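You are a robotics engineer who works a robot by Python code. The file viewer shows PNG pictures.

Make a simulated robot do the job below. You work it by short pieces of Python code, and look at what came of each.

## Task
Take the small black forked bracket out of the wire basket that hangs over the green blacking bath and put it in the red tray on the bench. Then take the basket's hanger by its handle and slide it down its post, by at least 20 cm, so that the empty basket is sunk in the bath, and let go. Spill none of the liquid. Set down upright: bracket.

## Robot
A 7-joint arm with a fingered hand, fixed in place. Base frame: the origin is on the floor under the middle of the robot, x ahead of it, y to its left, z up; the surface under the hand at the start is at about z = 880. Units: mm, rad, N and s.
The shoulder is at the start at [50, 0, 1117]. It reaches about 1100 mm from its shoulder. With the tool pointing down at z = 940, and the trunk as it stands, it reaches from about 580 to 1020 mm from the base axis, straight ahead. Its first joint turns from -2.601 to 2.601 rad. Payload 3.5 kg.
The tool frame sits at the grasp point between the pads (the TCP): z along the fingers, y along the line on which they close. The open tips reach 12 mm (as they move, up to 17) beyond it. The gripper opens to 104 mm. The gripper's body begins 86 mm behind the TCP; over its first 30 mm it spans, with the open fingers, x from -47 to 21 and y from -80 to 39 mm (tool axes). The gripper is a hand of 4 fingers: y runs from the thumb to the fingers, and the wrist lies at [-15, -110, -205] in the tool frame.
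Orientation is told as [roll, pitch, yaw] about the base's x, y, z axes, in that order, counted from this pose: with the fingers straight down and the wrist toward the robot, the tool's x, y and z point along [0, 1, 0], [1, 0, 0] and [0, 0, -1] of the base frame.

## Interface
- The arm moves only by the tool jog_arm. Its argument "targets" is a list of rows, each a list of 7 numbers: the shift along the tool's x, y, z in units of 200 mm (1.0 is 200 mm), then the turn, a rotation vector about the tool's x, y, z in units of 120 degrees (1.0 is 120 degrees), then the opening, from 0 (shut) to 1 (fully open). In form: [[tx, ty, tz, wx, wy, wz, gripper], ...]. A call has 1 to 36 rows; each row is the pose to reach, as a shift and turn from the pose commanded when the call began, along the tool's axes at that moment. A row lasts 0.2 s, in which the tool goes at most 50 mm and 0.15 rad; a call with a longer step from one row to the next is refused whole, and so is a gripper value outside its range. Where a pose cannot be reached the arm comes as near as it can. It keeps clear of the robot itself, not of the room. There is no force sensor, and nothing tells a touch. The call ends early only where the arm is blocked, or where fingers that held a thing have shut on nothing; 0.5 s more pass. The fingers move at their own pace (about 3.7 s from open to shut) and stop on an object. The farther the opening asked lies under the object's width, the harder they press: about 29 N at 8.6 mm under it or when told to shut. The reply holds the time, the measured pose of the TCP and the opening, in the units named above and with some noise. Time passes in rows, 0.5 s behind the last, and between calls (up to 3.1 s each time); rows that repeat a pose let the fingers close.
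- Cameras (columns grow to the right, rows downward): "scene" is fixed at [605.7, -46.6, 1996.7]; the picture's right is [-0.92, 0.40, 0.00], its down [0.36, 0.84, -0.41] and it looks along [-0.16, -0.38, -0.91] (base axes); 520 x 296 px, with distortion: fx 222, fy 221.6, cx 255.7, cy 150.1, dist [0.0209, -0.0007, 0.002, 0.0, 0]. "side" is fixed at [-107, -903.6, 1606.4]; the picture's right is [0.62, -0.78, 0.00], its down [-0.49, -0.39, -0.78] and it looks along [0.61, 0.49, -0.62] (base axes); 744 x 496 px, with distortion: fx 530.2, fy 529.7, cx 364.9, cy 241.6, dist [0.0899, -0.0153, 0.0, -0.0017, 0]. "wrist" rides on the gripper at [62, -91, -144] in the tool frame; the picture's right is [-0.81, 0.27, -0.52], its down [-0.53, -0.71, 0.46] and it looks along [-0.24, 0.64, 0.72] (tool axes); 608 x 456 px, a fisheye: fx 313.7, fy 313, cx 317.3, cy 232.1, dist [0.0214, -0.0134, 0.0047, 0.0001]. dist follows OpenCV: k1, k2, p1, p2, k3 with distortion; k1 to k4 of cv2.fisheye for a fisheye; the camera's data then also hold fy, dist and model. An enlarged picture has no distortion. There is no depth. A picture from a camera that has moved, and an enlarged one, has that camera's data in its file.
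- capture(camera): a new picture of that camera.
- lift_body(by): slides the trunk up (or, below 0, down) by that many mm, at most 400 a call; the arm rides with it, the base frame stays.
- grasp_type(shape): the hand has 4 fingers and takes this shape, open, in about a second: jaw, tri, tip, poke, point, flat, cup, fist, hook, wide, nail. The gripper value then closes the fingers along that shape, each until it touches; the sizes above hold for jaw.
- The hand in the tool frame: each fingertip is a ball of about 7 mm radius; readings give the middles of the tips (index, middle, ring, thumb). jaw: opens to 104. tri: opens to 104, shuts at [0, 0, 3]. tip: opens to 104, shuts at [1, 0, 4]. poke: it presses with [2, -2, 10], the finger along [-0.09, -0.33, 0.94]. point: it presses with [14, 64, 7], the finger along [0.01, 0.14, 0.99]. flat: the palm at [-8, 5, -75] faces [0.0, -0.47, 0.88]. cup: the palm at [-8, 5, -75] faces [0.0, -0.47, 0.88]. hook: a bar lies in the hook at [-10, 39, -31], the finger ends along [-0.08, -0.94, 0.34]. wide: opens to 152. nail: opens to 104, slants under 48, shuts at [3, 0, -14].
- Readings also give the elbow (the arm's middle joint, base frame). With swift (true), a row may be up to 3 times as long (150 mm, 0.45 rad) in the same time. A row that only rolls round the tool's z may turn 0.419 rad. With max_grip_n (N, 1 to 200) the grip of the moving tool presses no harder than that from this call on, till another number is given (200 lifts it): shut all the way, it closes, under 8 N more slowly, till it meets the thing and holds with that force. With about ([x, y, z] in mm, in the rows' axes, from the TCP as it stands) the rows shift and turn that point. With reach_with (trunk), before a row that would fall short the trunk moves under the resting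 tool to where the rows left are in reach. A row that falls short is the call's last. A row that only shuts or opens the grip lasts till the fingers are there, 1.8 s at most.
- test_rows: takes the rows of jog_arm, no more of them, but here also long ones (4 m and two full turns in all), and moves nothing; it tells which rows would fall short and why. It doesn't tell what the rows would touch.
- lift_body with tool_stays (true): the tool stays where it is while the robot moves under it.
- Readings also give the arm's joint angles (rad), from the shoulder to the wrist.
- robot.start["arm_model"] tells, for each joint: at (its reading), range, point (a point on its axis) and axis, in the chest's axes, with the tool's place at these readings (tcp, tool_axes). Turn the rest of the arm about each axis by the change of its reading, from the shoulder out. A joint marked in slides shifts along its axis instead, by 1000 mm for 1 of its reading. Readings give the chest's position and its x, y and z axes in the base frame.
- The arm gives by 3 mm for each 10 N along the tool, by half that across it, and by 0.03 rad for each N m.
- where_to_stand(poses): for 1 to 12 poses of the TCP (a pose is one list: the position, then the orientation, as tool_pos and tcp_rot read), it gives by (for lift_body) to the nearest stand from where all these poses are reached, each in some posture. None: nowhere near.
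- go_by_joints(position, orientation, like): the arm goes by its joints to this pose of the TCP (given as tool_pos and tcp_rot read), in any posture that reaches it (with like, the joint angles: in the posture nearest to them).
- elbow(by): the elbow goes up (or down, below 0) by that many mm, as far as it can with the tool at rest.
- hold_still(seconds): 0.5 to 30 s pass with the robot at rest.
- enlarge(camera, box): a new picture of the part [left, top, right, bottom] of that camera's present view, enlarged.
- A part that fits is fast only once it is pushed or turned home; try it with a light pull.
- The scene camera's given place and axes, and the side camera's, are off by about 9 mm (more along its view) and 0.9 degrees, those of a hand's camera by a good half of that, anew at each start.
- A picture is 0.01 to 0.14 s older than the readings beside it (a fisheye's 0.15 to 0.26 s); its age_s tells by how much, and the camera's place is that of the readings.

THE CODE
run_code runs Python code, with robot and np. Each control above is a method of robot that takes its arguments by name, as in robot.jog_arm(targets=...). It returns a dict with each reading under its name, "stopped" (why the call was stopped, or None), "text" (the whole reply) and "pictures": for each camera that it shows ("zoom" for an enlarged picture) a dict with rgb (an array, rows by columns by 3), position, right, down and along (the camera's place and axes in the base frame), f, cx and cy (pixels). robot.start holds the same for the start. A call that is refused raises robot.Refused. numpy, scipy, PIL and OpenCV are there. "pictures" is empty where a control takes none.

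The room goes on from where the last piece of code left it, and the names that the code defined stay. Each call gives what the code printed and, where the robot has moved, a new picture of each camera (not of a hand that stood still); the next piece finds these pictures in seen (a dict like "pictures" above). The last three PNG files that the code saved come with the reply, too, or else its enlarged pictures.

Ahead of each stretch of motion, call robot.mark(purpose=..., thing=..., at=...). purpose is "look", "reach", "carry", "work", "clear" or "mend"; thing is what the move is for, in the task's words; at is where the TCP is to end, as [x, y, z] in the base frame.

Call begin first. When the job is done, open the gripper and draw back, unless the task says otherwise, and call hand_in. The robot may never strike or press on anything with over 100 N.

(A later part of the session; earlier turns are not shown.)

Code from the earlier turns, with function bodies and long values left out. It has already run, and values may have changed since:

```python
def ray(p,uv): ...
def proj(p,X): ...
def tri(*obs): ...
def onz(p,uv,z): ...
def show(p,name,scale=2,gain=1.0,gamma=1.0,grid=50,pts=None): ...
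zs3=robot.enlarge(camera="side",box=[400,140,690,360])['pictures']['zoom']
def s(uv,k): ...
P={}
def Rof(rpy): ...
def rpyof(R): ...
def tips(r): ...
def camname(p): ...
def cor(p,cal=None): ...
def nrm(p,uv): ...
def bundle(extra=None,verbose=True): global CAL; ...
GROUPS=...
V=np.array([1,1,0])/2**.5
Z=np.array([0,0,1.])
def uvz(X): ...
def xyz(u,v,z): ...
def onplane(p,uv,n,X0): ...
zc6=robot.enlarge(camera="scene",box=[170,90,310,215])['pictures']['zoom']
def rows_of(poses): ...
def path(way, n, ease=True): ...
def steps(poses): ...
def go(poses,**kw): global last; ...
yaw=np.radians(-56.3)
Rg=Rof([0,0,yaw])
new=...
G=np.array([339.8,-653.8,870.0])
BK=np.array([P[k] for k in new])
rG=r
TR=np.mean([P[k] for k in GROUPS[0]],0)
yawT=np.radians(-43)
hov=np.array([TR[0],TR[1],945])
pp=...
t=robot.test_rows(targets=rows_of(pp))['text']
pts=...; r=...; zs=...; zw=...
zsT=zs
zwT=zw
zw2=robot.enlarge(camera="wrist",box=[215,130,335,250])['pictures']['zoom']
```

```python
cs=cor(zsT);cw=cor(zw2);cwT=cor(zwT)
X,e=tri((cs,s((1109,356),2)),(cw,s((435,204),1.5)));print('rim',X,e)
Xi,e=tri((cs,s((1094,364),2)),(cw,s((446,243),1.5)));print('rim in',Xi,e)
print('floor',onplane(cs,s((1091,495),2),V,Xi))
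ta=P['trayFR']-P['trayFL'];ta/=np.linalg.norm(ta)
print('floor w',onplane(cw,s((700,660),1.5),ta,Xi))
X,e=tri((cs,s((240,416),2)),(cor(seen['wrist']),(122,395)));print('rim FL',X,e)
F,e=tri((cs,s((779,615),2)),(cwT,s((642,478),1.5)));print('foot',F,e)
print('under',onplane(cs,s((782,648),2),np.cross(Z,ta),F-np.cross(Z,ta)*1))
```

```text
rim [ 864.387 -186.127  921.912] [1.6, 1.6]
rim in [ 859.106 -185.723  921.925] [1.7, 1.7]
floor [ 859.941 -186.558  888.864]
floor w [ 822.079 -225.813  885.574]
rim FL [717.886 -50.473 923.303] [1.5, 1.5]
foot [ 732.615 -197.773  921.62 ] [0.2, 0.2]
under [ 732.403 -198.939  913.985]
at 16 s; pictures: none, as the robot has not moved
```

```python
PL=np.array([TR[0],TR[1],918.0])
robot.mark(purpose="carry",thing="small black forked bracket",at=[float(x) for x in PL])
r=go(path([(PL,[0,0,yawT],0)],5))
zw=robot.enlarge(camera="wrist",box=[200,190,400,390])['pictures']['zoom']
zs=robot.enlarge(camera="side",box=[285,120,409,210])['pictures']['zoom']
show(cor(zw),'a.png',1.5,gamma=.6);show(cor(zs),'b.png',2,gamma=.6)
```

```text
clock: 17.4
tool_pos: [741.0, -173.4, 919.3]
tcp_rot: [0.004, 0.001, -0.754]
gripper_width: 24.3
shape: tri
fingertips: [[7.5, 20.5, 4.7], [-10.0, 20.9, 3.3], [-24.5, -3.6, -66.2], [-0.5, -23.8, 2.5]]
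joint angles: [0.182, 1.587, 0.124, 0.086, -0.382, -1.054, 0.674]
elbow: [554.2, -95.3, 1124.4]
joints allow a turn about the tool's z of: [1.571, -2.618]
trunk travel left (down, up): [-602.0, 108.0]
chest position: [-0.7, 0.5, 1116.3]
chest axes: [[1.0, 0.0, 0.0005], [0.0, 1.0, -0.0003], [-0.0005, 0.0003, 1.0]]
stopped None err [-0.541  0.196  1.3  ]
at 17 s; pictures: scene, wrist, side, a.png, b.png
```

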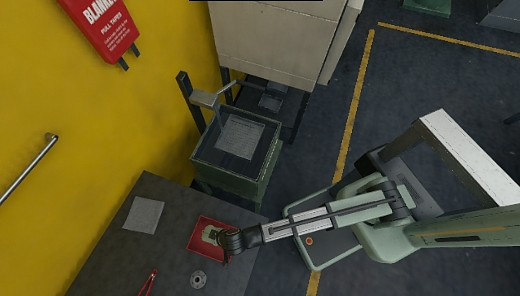

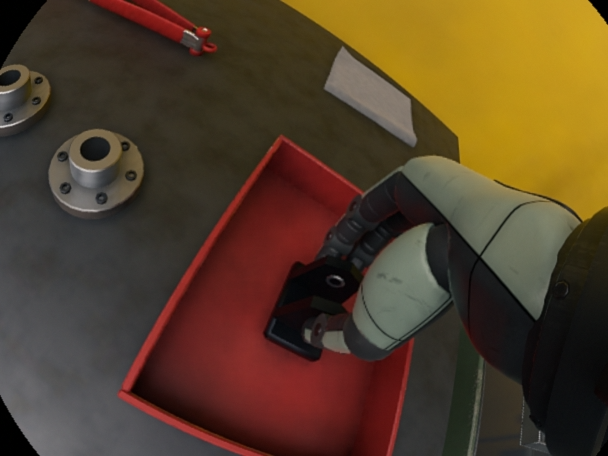

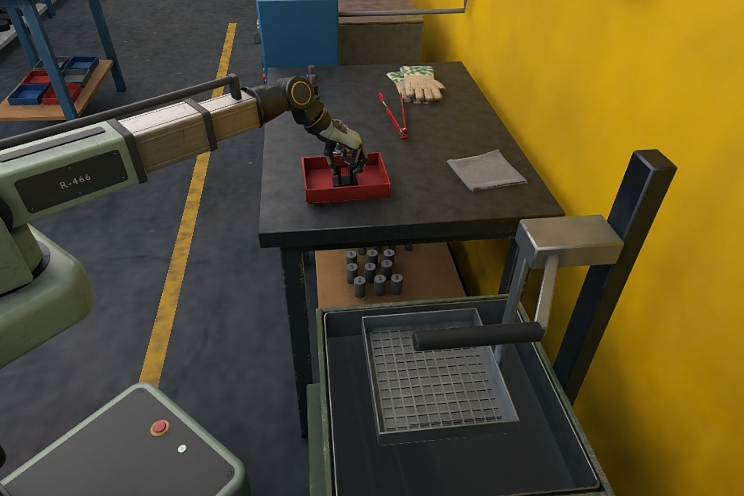

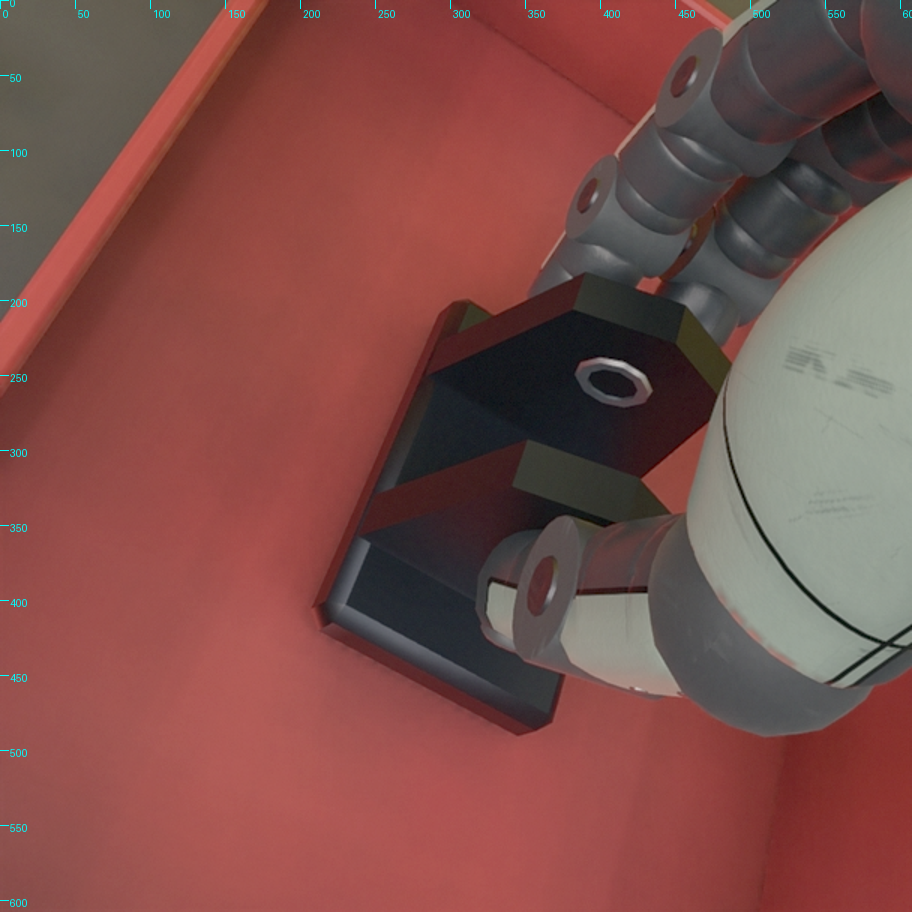

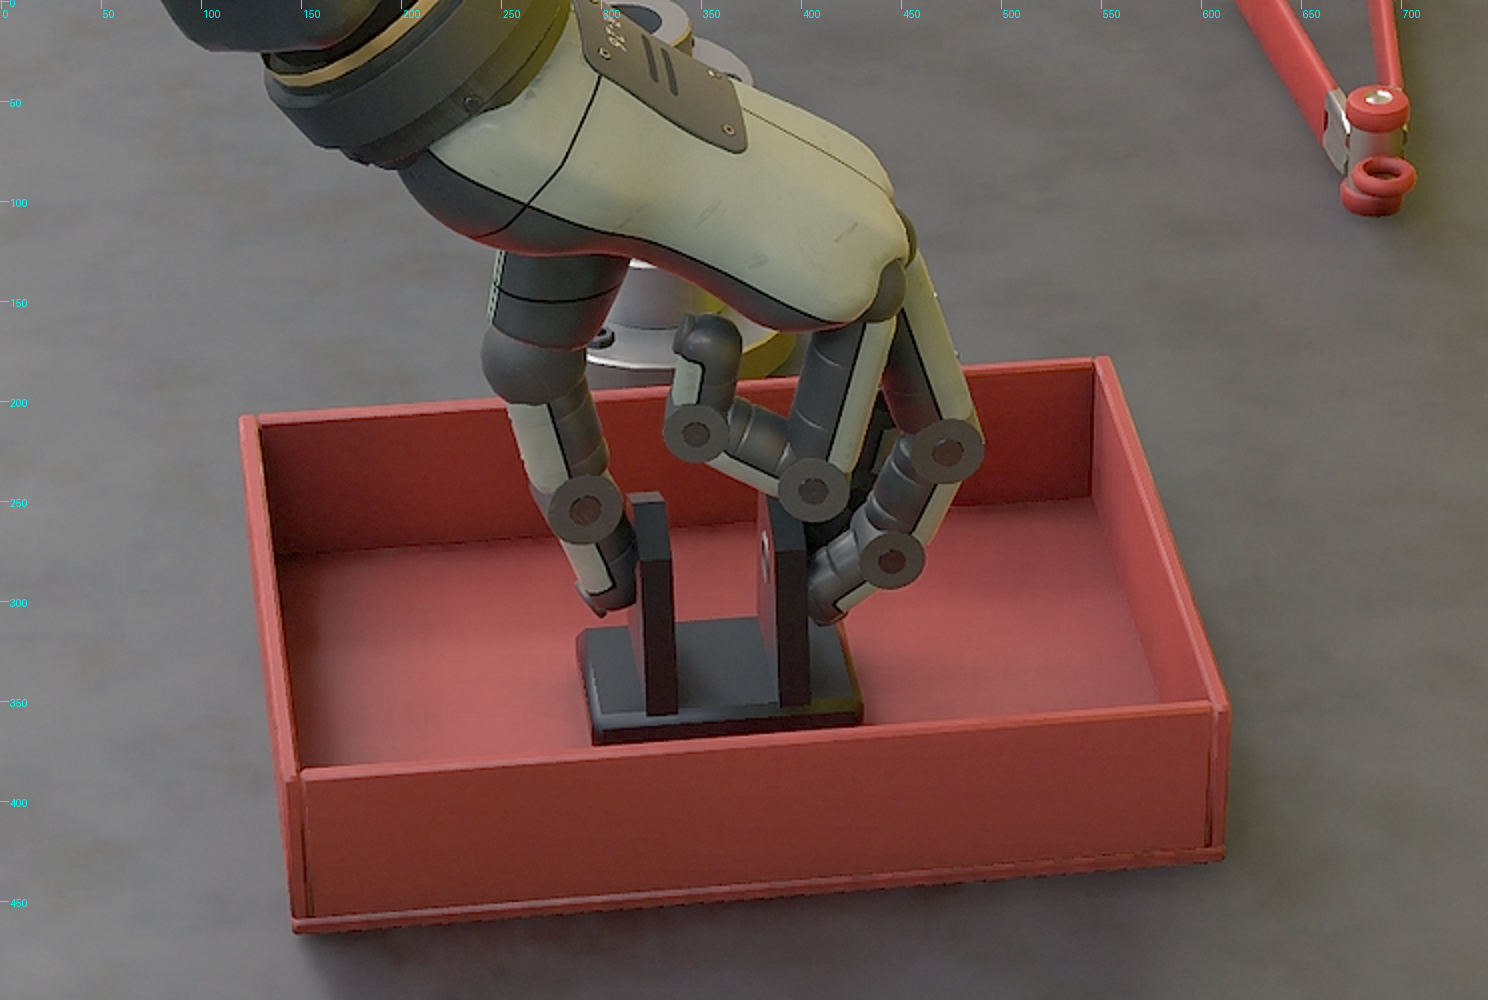

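```python
print('cabinet leg',uvz(onz(cor(zc6),s((945,320),2.5),0)))
H=(P['hFree']+P['hRoot'])/2;print(H,uvz(H))
c3=cor(zs3)
o,d1=ray(c3,s((450,845),2));o,d2=ray(c3,s((457,937),2));print('dia',np.linalg.norm(d1-d2)*np.linalg.norm(H-o))
yawH=np.radians(-135);gO=62/104
Rp=Rof([0,0,yawT])
preH=H+[0,0,50]
way=[(PL+[0,0,25],[0,0,yawT],gO),(PL+[0,0,60]-V*5,[0,0,yawT],gO),(xyz(662,285,1065),[0,0,yawT-.25],gO),(xyz(722,-120,1195),[0,0,yawH+.3],gO),(H+V*25+[0,0,78],[0,0,yawH],gO),(preH,[0,0,yawH],gO)]
pp=path(way,28);print(steps(pp))
tt=pp+[(H+[0,0,dz],Rof([0,0,yawH]),gO) for dz in (4,-40,-80,-120,-160,-200,-225)]
print(robot.test_rows(targets=rows_of(tt))['text'])
```

```text
cabinet leg [ 467.2 -655.     0. ]
[ 307.356 -746.547 1120.835] [ 745.2 -310.6 1120.8]
dia 23.49443476190791
(np.float64(44.50705952457823), 0.1065911573862012)
every row is in reach
fingertips at the last pose, as now bent (base frame): [[298.0, -767.0, 891.0], [285.0, -754.0, 891.0], [292.0, -726.0, 961.0], [323.0, -729.0, 892.0]]
at 17 s; pictures: scene, wrist, side
```

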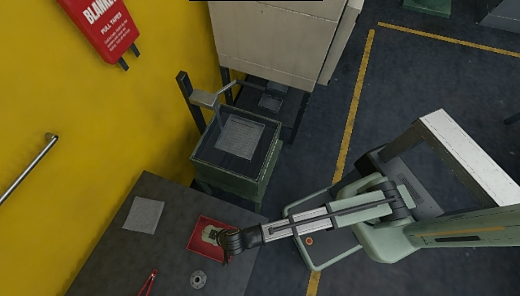

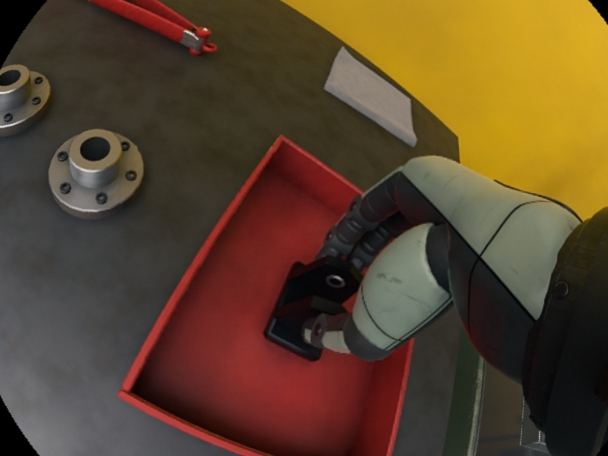

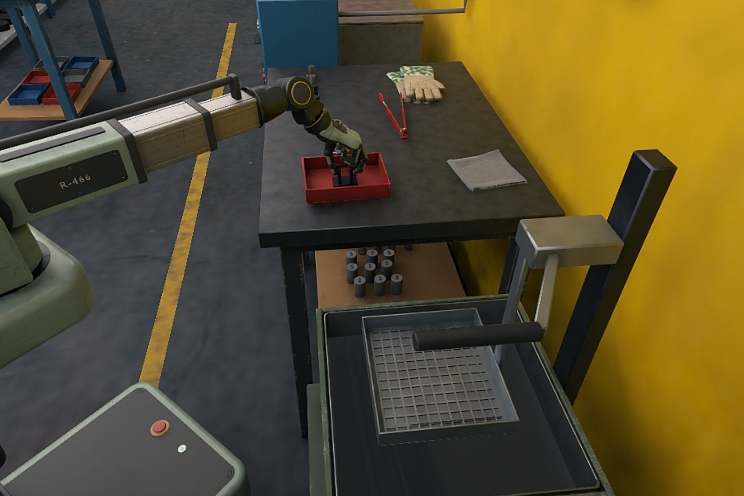

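```python
up=PL+[0,0,50]
robot.mark(purpose="clear",thing="small black forked bracket",at=[float(x) for x in up])
pp=[(PL,Rp,gO)]+[(PL+[0,0,dz],Rp,gO) for dz in (6,25,50)]
r=go(pp)
GH=H+[0,0,4]
if r['stopped'] is None and r['gripper_width']>55:
    robot.mark(purpose="reach",thing="handle of the basket's hanger",at=[float(x) for x in GH])
    pp=path(way[2:],25);print(steps(pp))
    r=go(pp)
    zw=robot.enlarge(camera="wrist",box=[140,160,440,440])['pictures']['zoom']
    zs=robot.enlarge(camera="side",box=[390,240,570,370])['pictures']['zoom']
    zt=robot.enlarge(camera="side",box=[285,120,409,210])['pictures']['zoom']
    HP=np.array([P['hFree']+(P['hRoot']-P['hFree'])*t for t in np.linspace(0,1,11)])
    pts=np.vstack([tips(r),HP])
    show(cor(zw),'a.png',1.5,gamma=.6,pts=pts);show(cor(zs),'b.png',2,gamma=.6,pts=pts);show(zt,'c.png',1,gamma=.7)
```

```text
clock: 20.1
tool_pos: [741.2, -173.3, 967.4]
tcp_rot: [0.004, 0.002, -0.754]
gripper_width: 61.2
shape: tri
fingertips: [[8.2, 38.5, 2.9], [-9.5, 38.3, 4.8], [-24.9, -6.8, -55.5], [0.1, -38.7, 3.1]]
joint angles: [0.18, 1.663, 0.126, 0.087, -0.367, -1.127, 0.642]
elbow: [551.3, -92.2, 1163.0]
joints allow a turn about the tool's z of: [1.571, -2.618]
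trunk travel left (down, up): [-602.0, 108.0]
chest position: [-0.5, 0.4, 1116.2]
chest axes: [[1.0, 0.0, 0.0002], [0.0, 1.0, -0.0002], [-0.0002, 0.0002, 1.0]]
stopped None err [-0.341  0.296 -0.6  ]
(np.float64(44.960135663754514), 0.11315378989007525)
clock: 26.1
tool_pos: [307.3, -747.8, 1170.5]
tcp_rot: [-0.001, -0.001, -2.353]
gripper_width: 61.2
shape: tri
fingertips: [[8.2, 38.5, 2.9], [-9.5, 38.3, 4.8], [-24.9, -6.8, -55.5], [0.1, -38.7, 3.1]]
joint angles: [1.112, 1.911, 0.204, 0.173, -0.609, -1.655, 1.11]
elbow: [332.9, -573.3, 1342.5]
joints allow a turn about the tool's z of: [0.524, -2.094]
trunk travel left (down, up): [-602.0, 108.0]
chest position: [-1.5, -0.4, 1115.4]
chest axes: [[1.0, 0.0, 0.0006], [0.0, 1.0, 0.0006], [-0.0006, -0.0006, 1.0]]
stopped None err [-0.056 -1.253 -0.335]
at 26 s; pictures: scene, wrist, side, a.png, b.png, c.png
```

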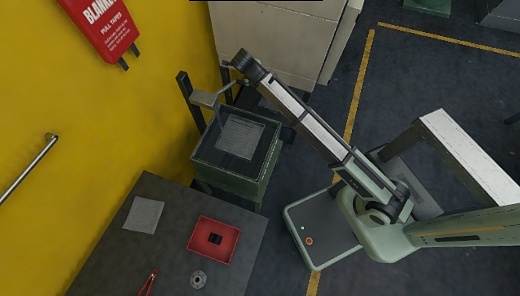

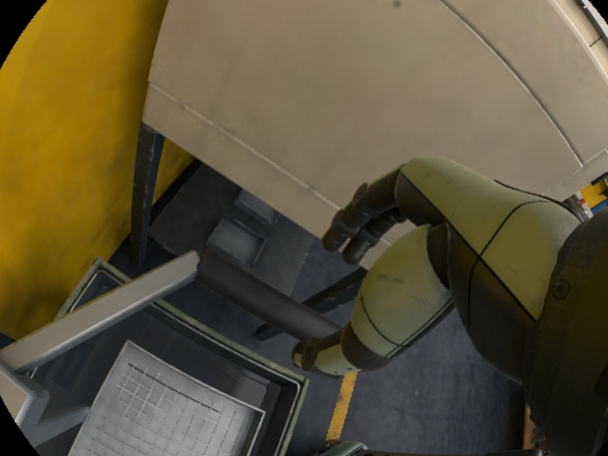

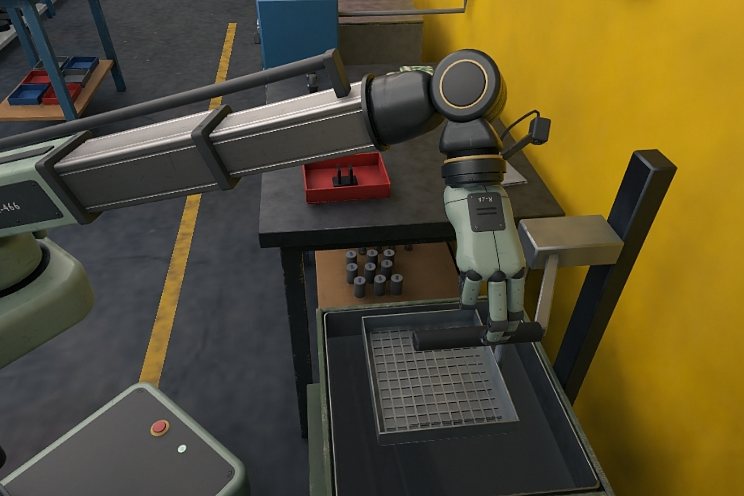

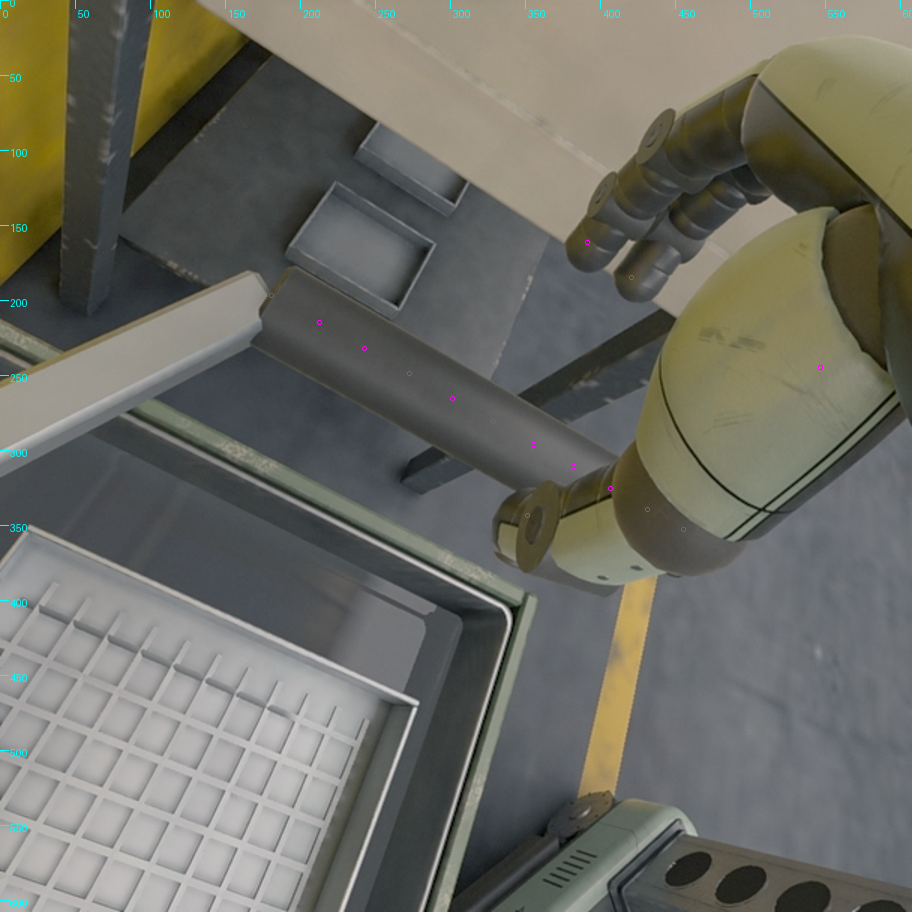

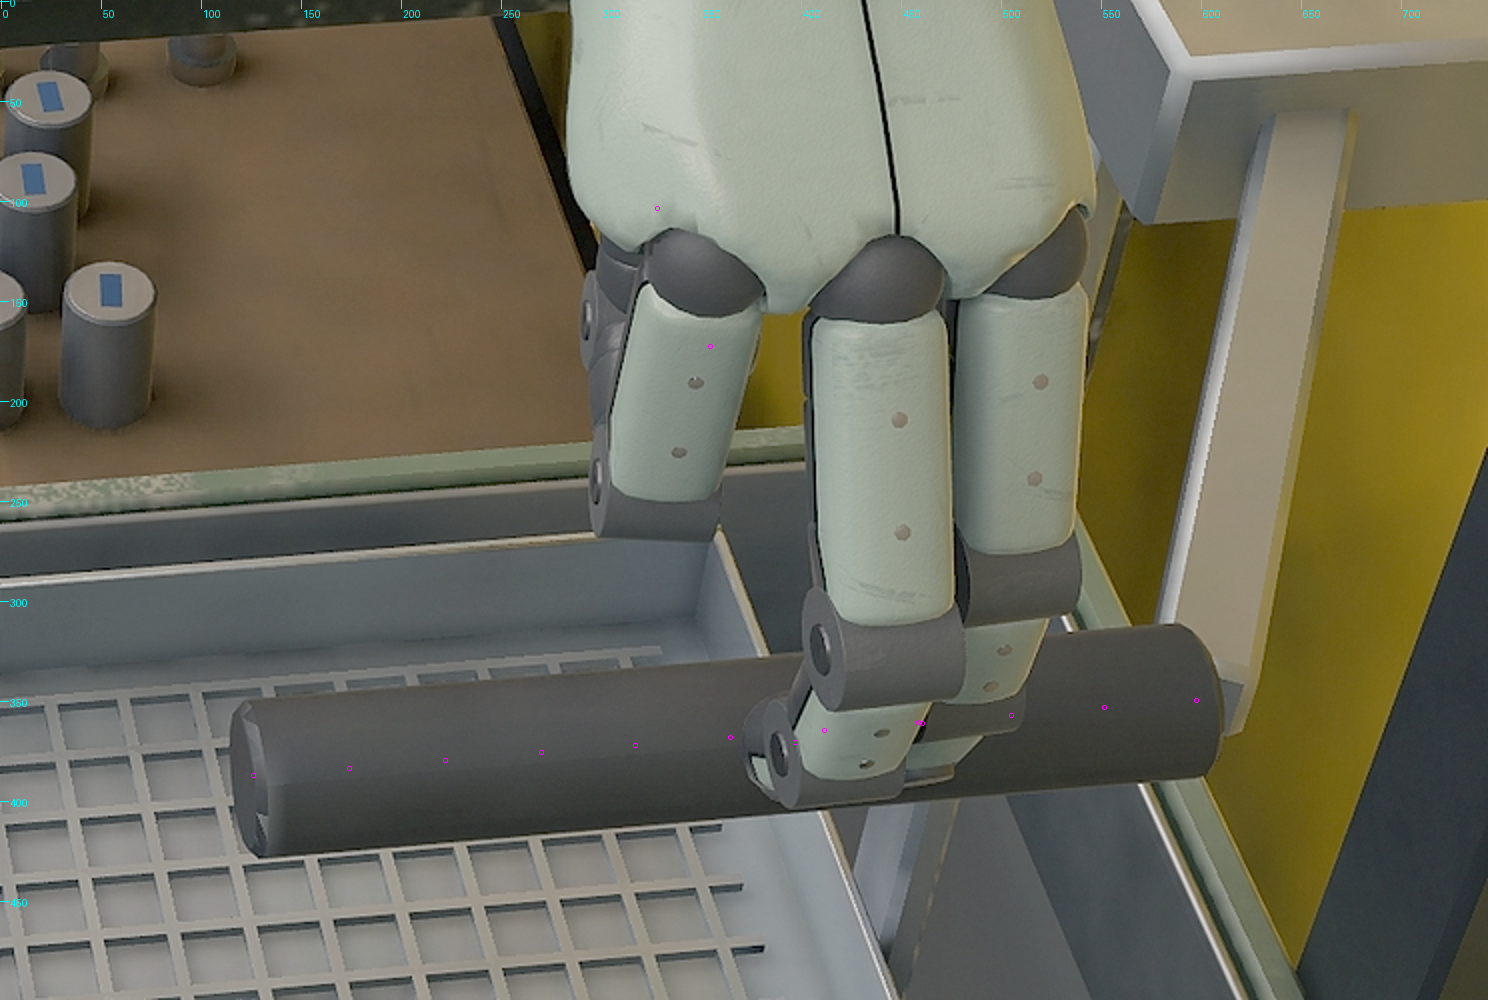

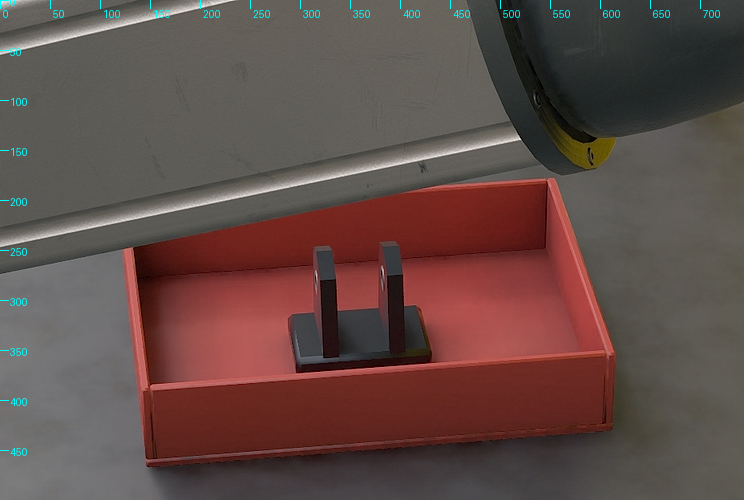

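```python
Rh=Rof([0,0,yawH])
GH=H+[0,0,4.0]+V*0.8
robot.mark(purpose="reach",thing="handle of the basket's hanger",at=[float(x) for x in GH])
pp=path([(GH,[0,0,yawH],46/104)],5)+[(GH,Rh,0.0)]
r=go(pp);rH=r
zw=robot.enlarge(camera="wrist",box=[220,180,420,380])['pictures']['zoom']
zs=robot.enlarge(camera="side",box=[390,270,570,400])['pictures']['zoom']
pts=np.vstack([tips(r),HP])
show(cor(zw),'a.png',1.5,gamma=.6,pts=pts);show(cor(zs),'b.png',1.5,gamma=.6,pts=pts)
print([uvz(t) for t in tips(r)])
```

```text
clock: 29.4
tool_pos: [306.6, -745.5, 1124.3]
tcp_rot: [-0.001, -0.001, -2.353]
gripper_width: 14.9
shape: tri
fingertips: [[8.2, 15.8, 4.1], [-6.9, 16.0, 3.5], [-25.6, -6.0, -63.1], [0.8, -16.0, 2.6]]
joint angles: [1.11, 1.854, 0.197, 0.166, -0.607, -1.609, 1.143]
elbow: [332.3, -570.3, 1300.9]
joints allow a turn about the tool's z of: [0.698, -2.269]
trunk travel left (down, up): [-602.0, 108.0]
chest position: [-1.6, -0.3, 1115.4]
chest axes: [[1.0, 0.0, 0.0008], [0.0, 1.0, 0.0005], [-0.0008, -0.0005, 1.0]]
stopped None err [-1.322  0.481 -0.535]
[array([ 752.2, -326.1, 1120.2]), array([ 737.1, -326.4, 1120.8]), array([ 718.4, -304.4, 1187.4]), array([ 744.7, -294.3, 1121.7])]
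at 29 s; pictures: scene, wrist, side, a.png, b.png
```

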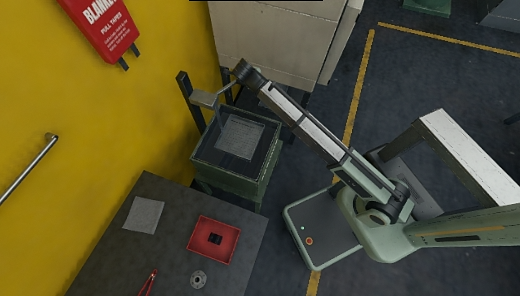

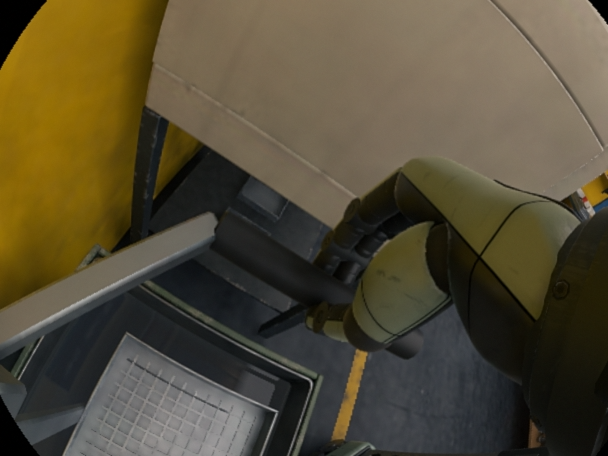

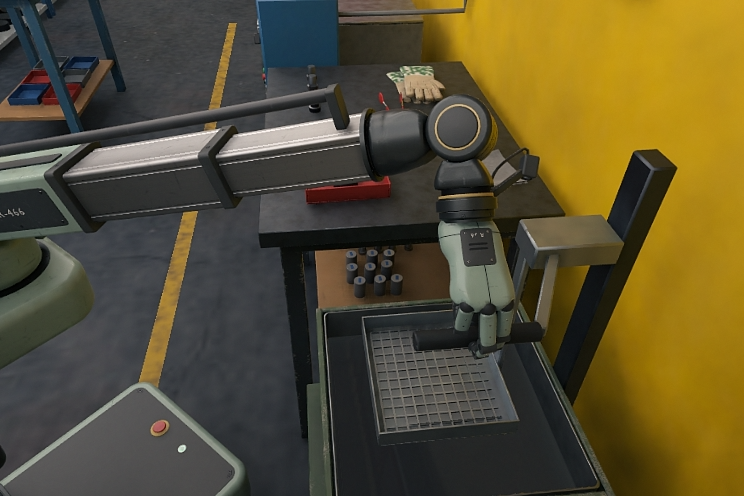

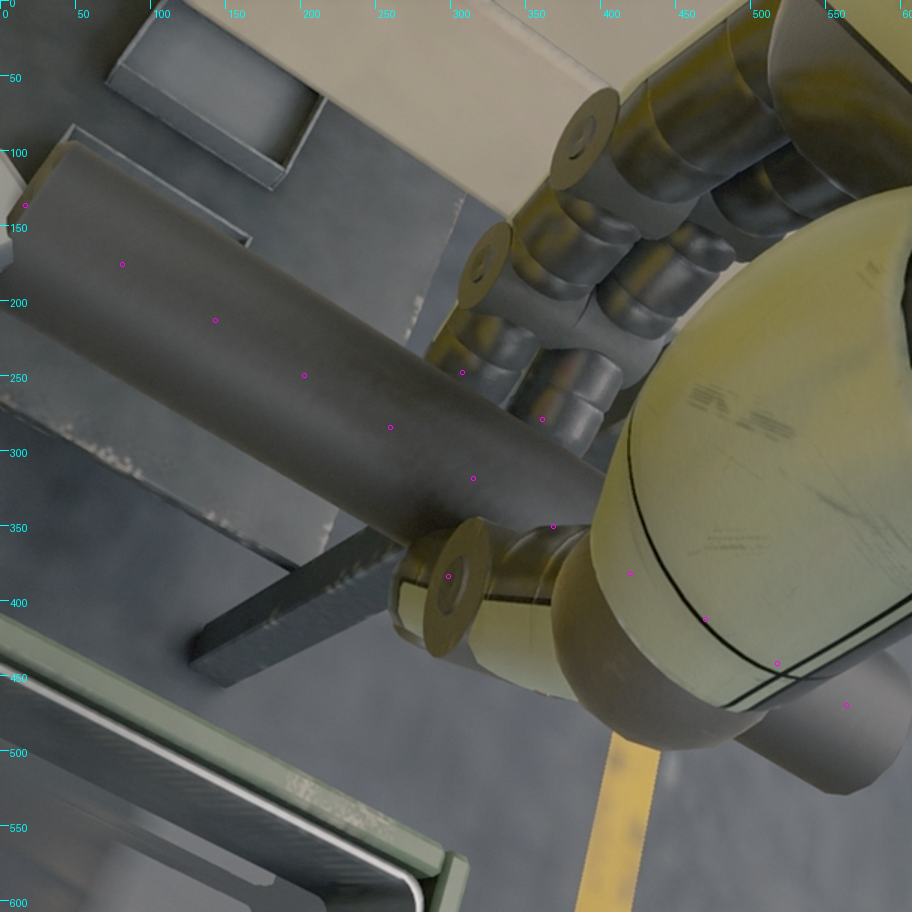

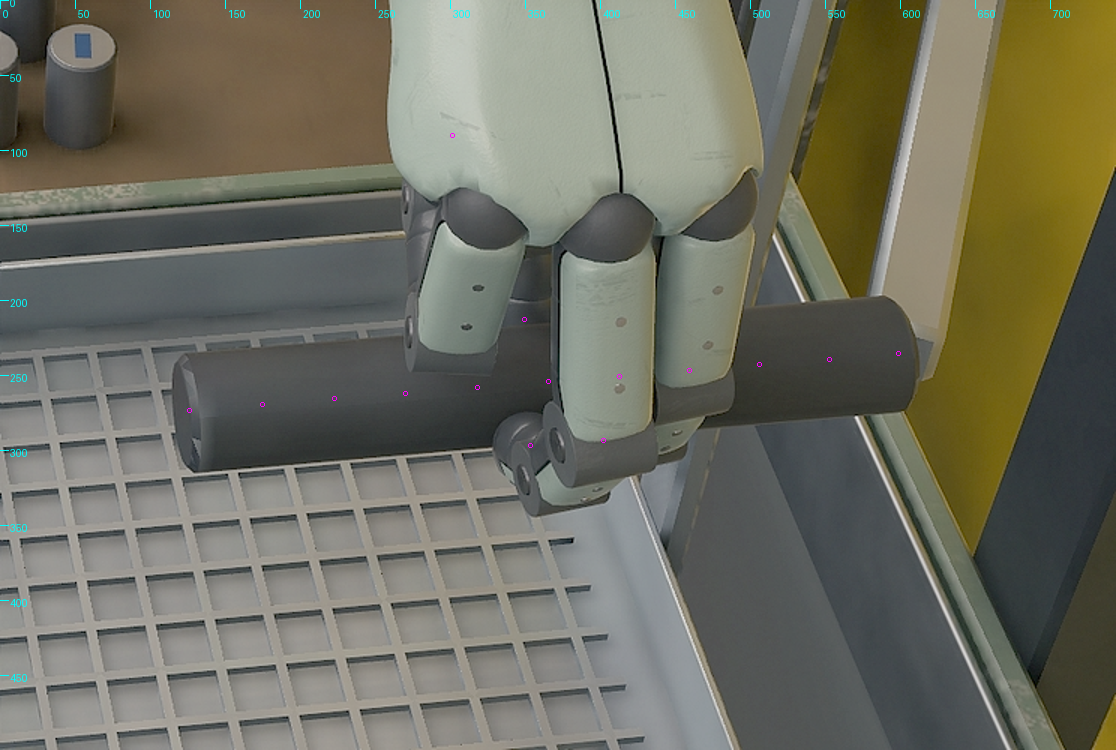

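```python
robot.mark(purpose="work",thing="handle of the basket's hanger",at=[float(x) for x in GH-[0,0,215]])
r=go(path([(GH-[0,0,80],[0,0,yawH],0)],10))
def look():
    dz=r['tool_pos'][2]-rH['tool_pos'][2]
    zw=robot.enlarge(camera="wrist",box=[220,180,420,380])['pictures']['zoom']
    zs=robot.enlarge(camera="side",box=[310,250,670,496])['pictures']['zoom']
    pts=np.vstack([HP]+[P[k] for k in GROUPS[1]+GROUPS[2]])+[0,0,dz]
    show(cor(zw),'a.png',1.5,gamma=.6,pts=pts);show(cor(zs),'b.png',2,gamma=.6,pts=pts);print('dz',dz)
    return zw,zs
zw,zs=look()
```

```text
clock: 31.9
tool_pos: [307.8, -745.7, 1049.9]
tcp_rot: [0.004, 0.0, -2.352]
gripper_width: 16.1
shape: tri
fingertips: [[8.2, 15.8, 4.1], [-12.3, 16.4, 3.8], [-24.9, -4.2, -66.0], [0.8, -16.0, 2.6]]
joint angles: [1.112, 1.758, 0.188, 0.157, -0.604, -1.524, 1.197]
elbow: [328.7, -569.3, 1235.8]
joints allow a turn about the tool's z of: [0.698, -2.269]
trunk travel left (down, up): [-602.0, 108.0]
chest position: [-0.0, -1.1, 1116.9]
chest axes: [[1.0, 0.0, 0.001], [0.0, 1.0, -0.0003], [-0.001, 0.0003, 1.0]]
stopped None err [-0.122  0.281  5.065]
dz -74.39999999999986
at 32 s; pictures: scene, wrist, side, a.png, b.png
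```

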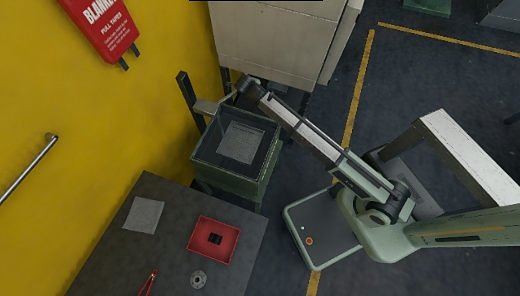

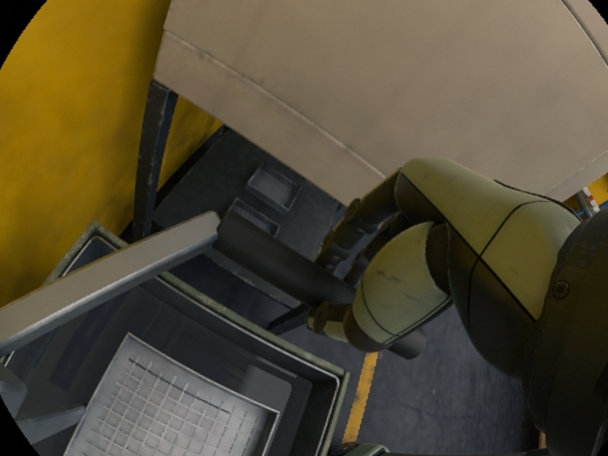

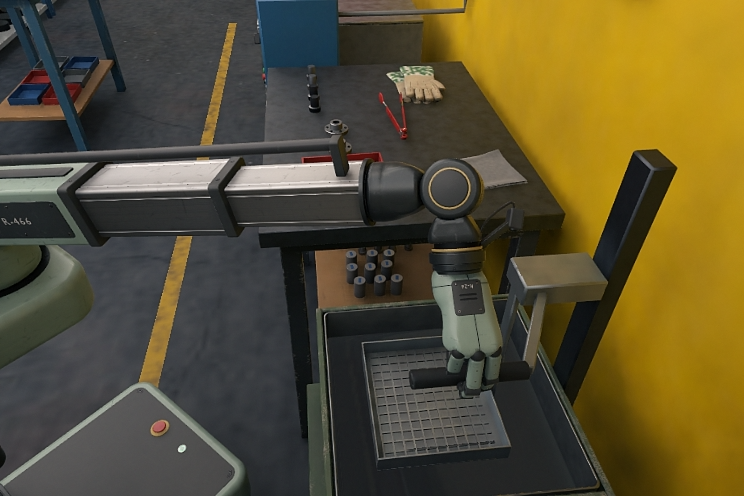

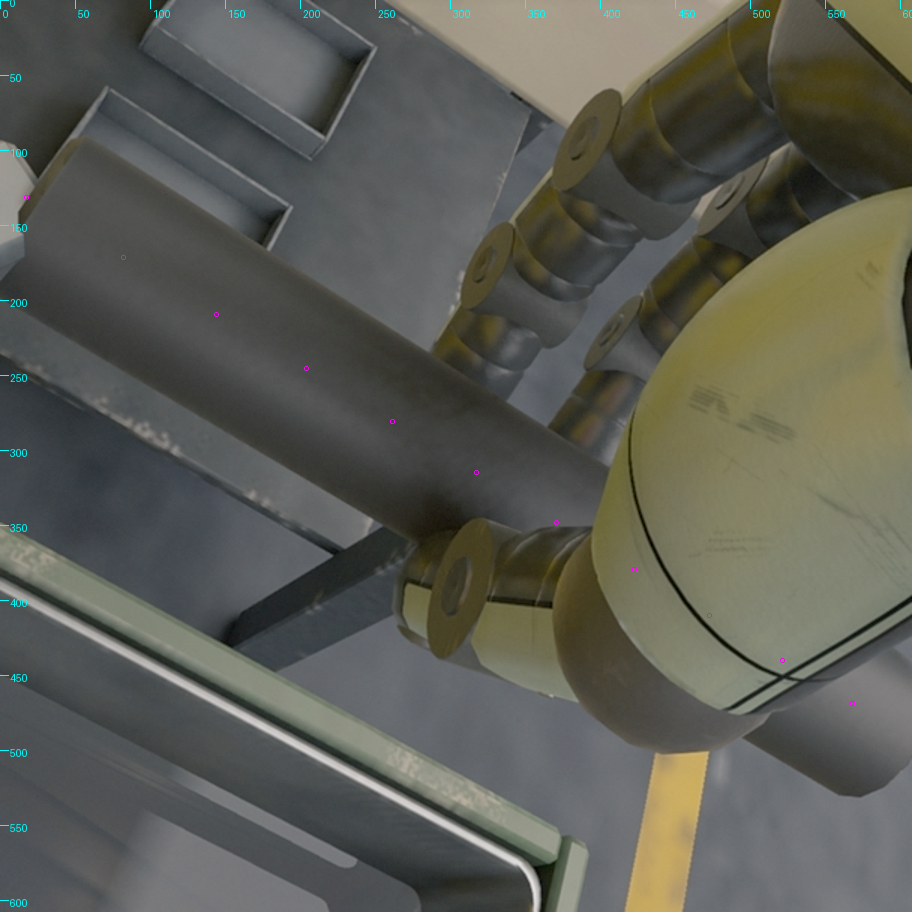

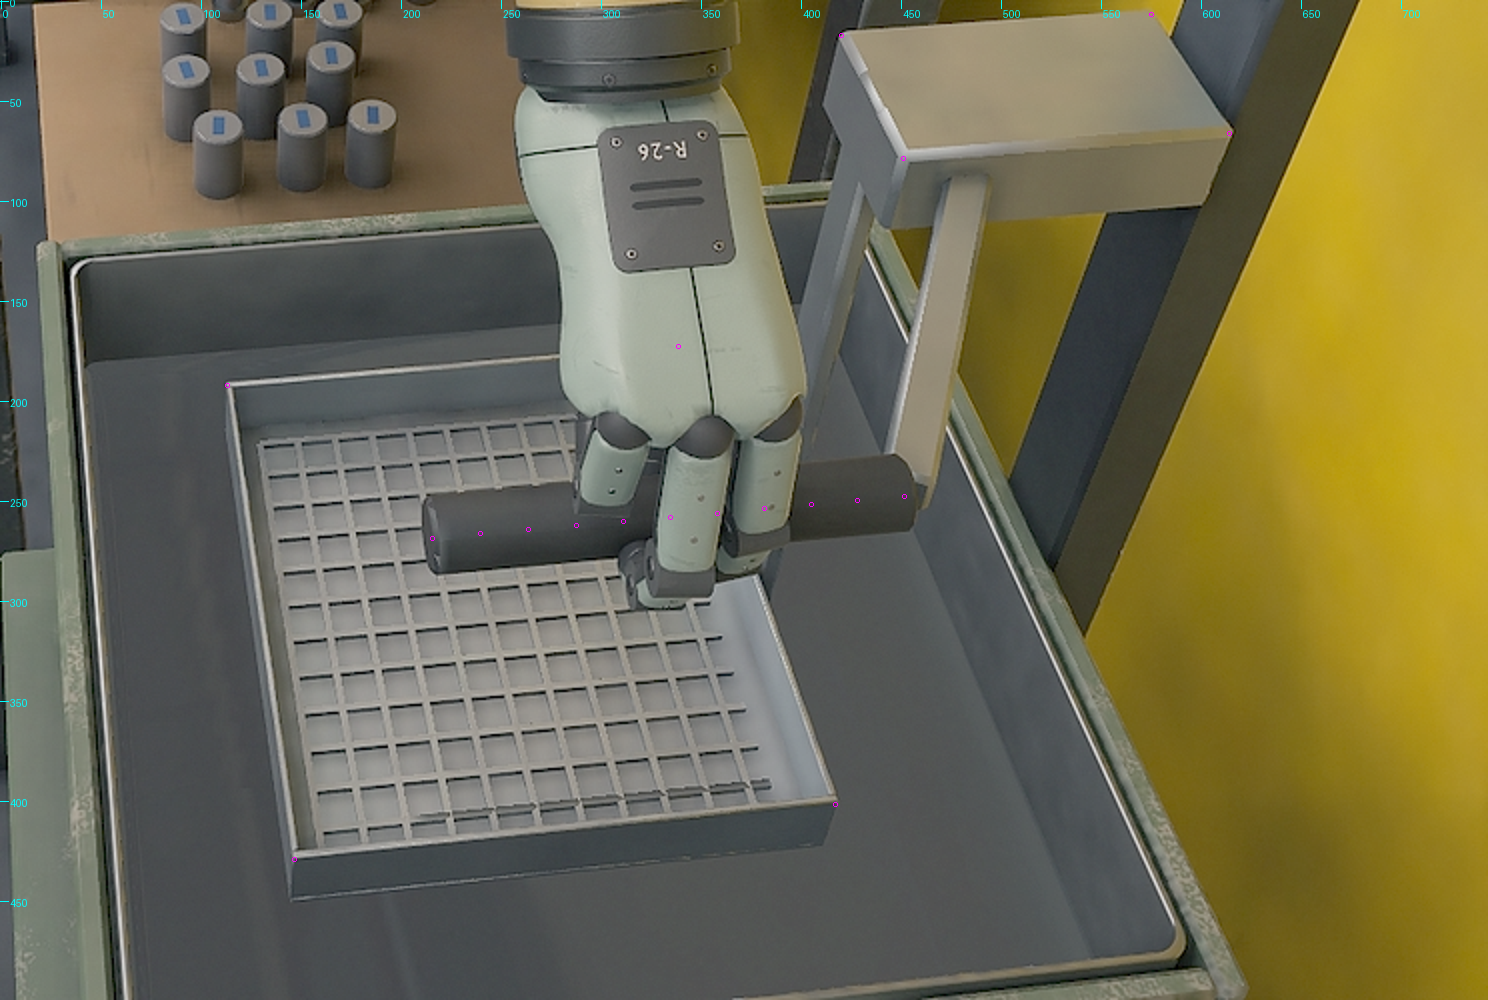

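```python
END=GH-[0,0,221]
robot.mark(purpose="work",thing="handle of the basket's hanger",at=[float(x) for x in END])
r=go(path([(END,[0,0,yawH],0)],26))
zw,zs=look()
```

```text
clock: 37.6
tool_pos: [308.9, -744.7, 908.8]
tcp_rot: [-0.01, -0.006, -2.348]
gripper_width: 5.4
shape: tri
fingertips: [[5.1, 5.2, 1.2], [-9.4, -2.6, -0.9], [-25.2, -3.9, -65.5], [0.8, -4.4, 0.9]]
joint angles: [1.107, 1.567, 0.182, 0.152, -0.628, -1.379, 1.302]
elbow: [333.9, -566.5, 1116.5]
joints allow a turn about the tool's z of: [1.047, -3.316]
trunk travel left (down, up): [-602.0, 108.0]
chest position: [-1.1, 1.1, 1116.1]
chest axes: [[1.0, 0.0, 0.0006], [0.0, 1.0, -0.0006], [-0.0006, 0.0006, 1.0]]
stopped None err [0.978 1.281 4.965]
dz -215.5
at 38 s; pictures: scene, wrist, side, a.png, b.png
```

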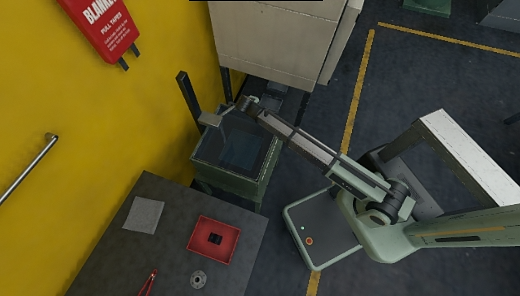

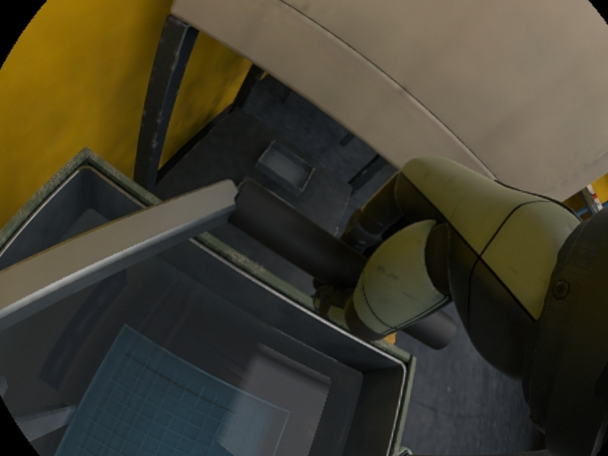

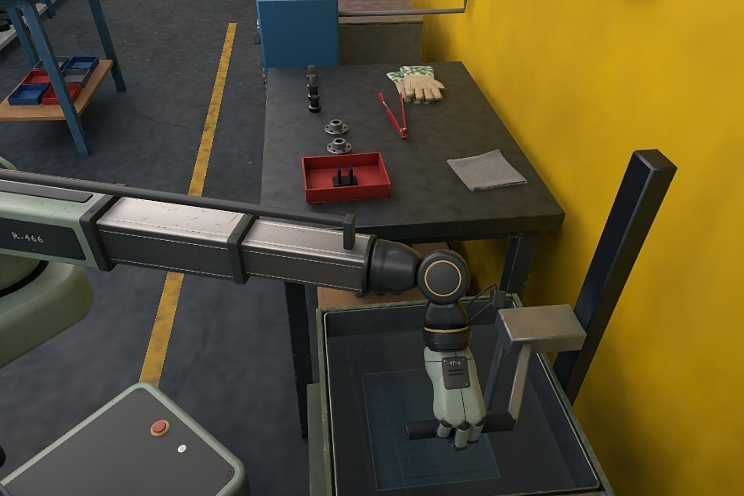

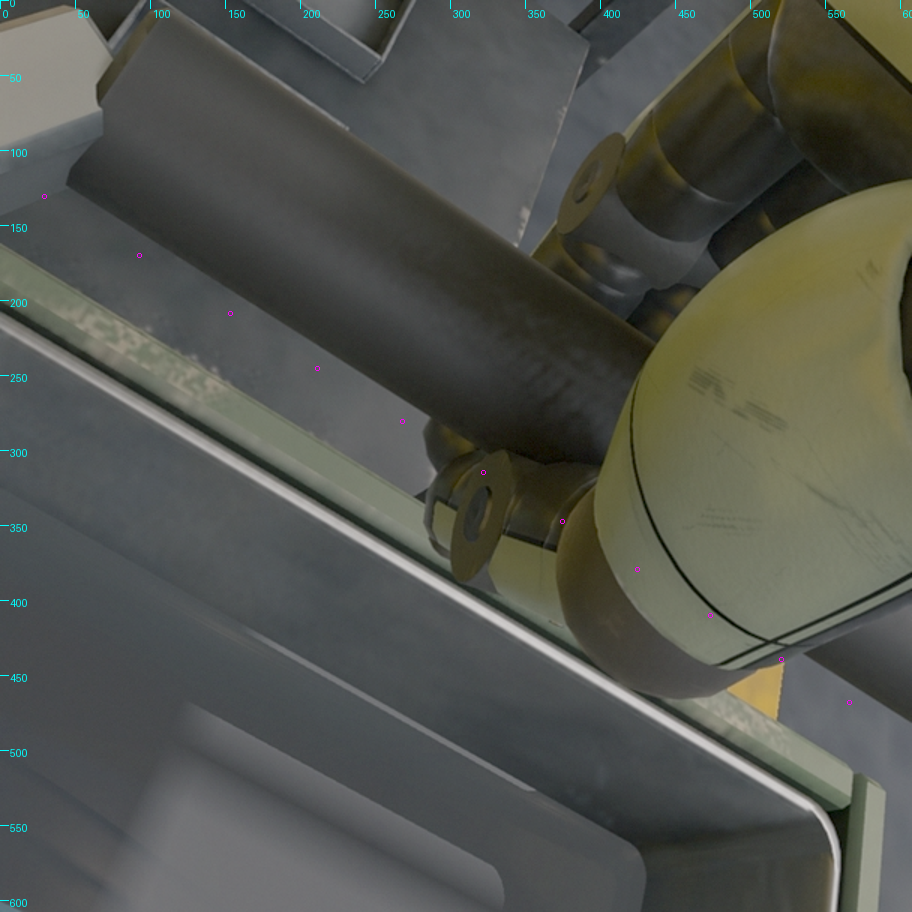

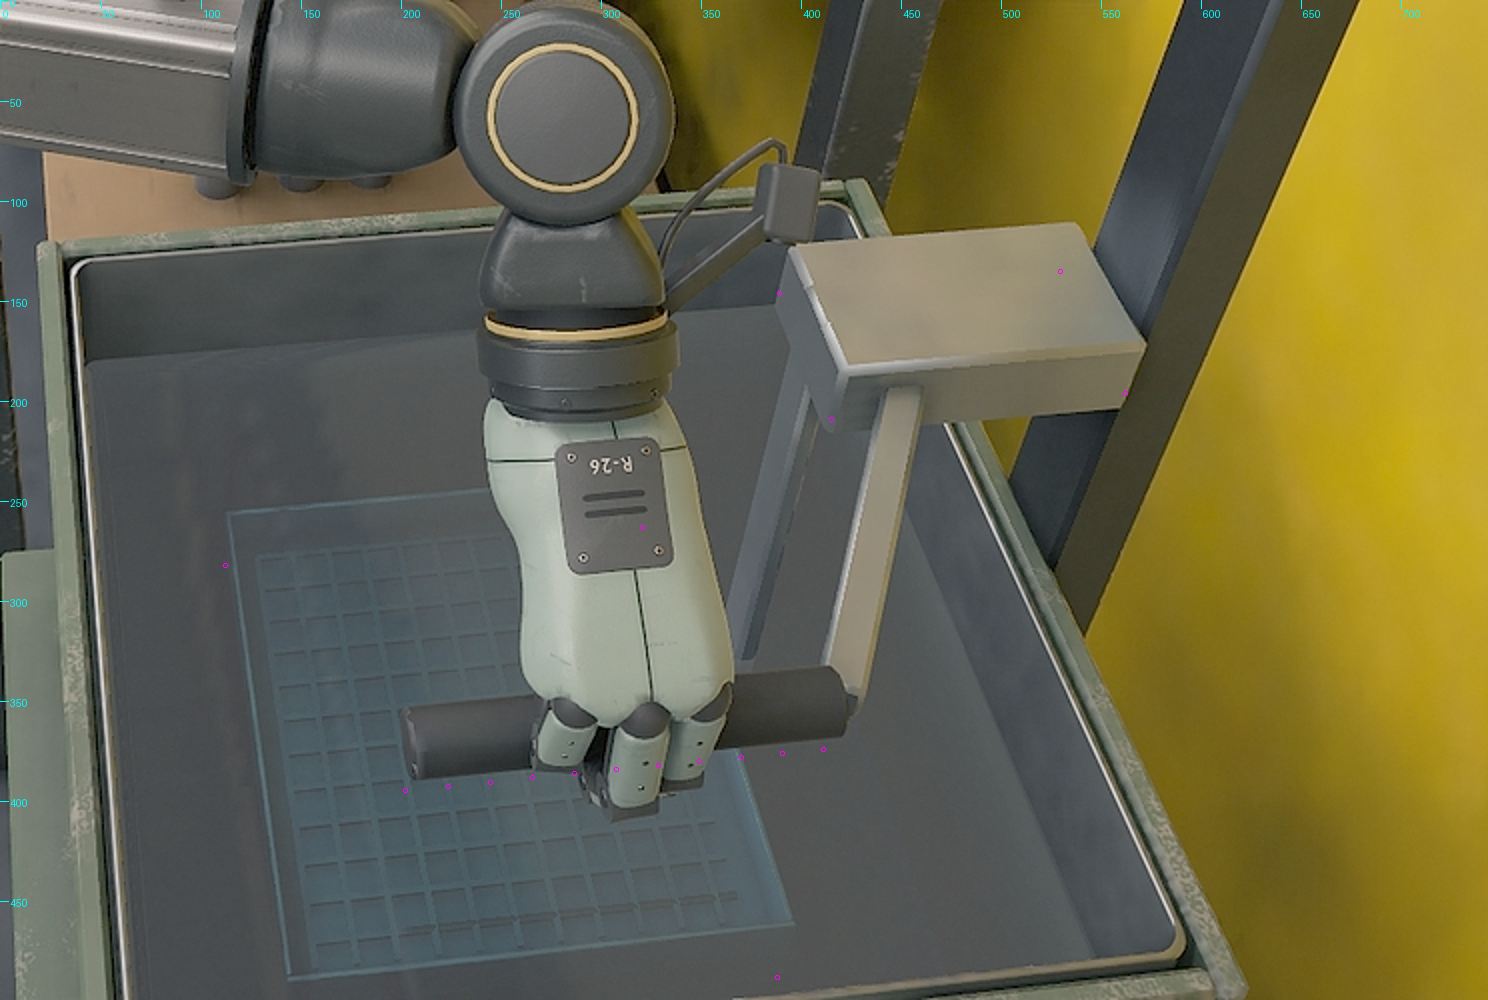

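```python
def drop(p,uv,X0):
    o,d=ray(cor(p),uv);A=np.array([d,-Z]).T;t=np.linalg.lstsq(A,X0-o,rcond=None)[0]
    return round(float(t[1]),1),round(float(np.linalg.norm(o+d*t[0]-X0-Z*t[1])),1)
for k,q in [('carFL',(791,248)),('carFR',(1076,223)),('carNR',(1146,346)),('carNL',(846,371)),('hFree',(412,744)),('basFL',(229,513)),('basNR',(793,924))]:
    print(k,drop(zs,s(q,2),P[k]))
z1=robot.enlarge(camera="side",box=[395,380,519,463])['pictures']['zoom']
z2=robot.enlarge(camera="scene",box=[190,85,277,135])['pictures']['zoom']
show(z1,'a.png',1.5,gamma=.5);show(z2,'b.png',2.5,gamma=.6)
```

```text
carFL (-188.4, 0.3)
carFR (-187.2, 0.2)
carNR (-187.4, 0.7)
carNL (-186.7, 0.7)
hFree (-186.9, 0.6)
basFL (-172.2, 1.8)
basNR (-169.8, 0.7)
at 38 s; pictures: a.png, b.png
```

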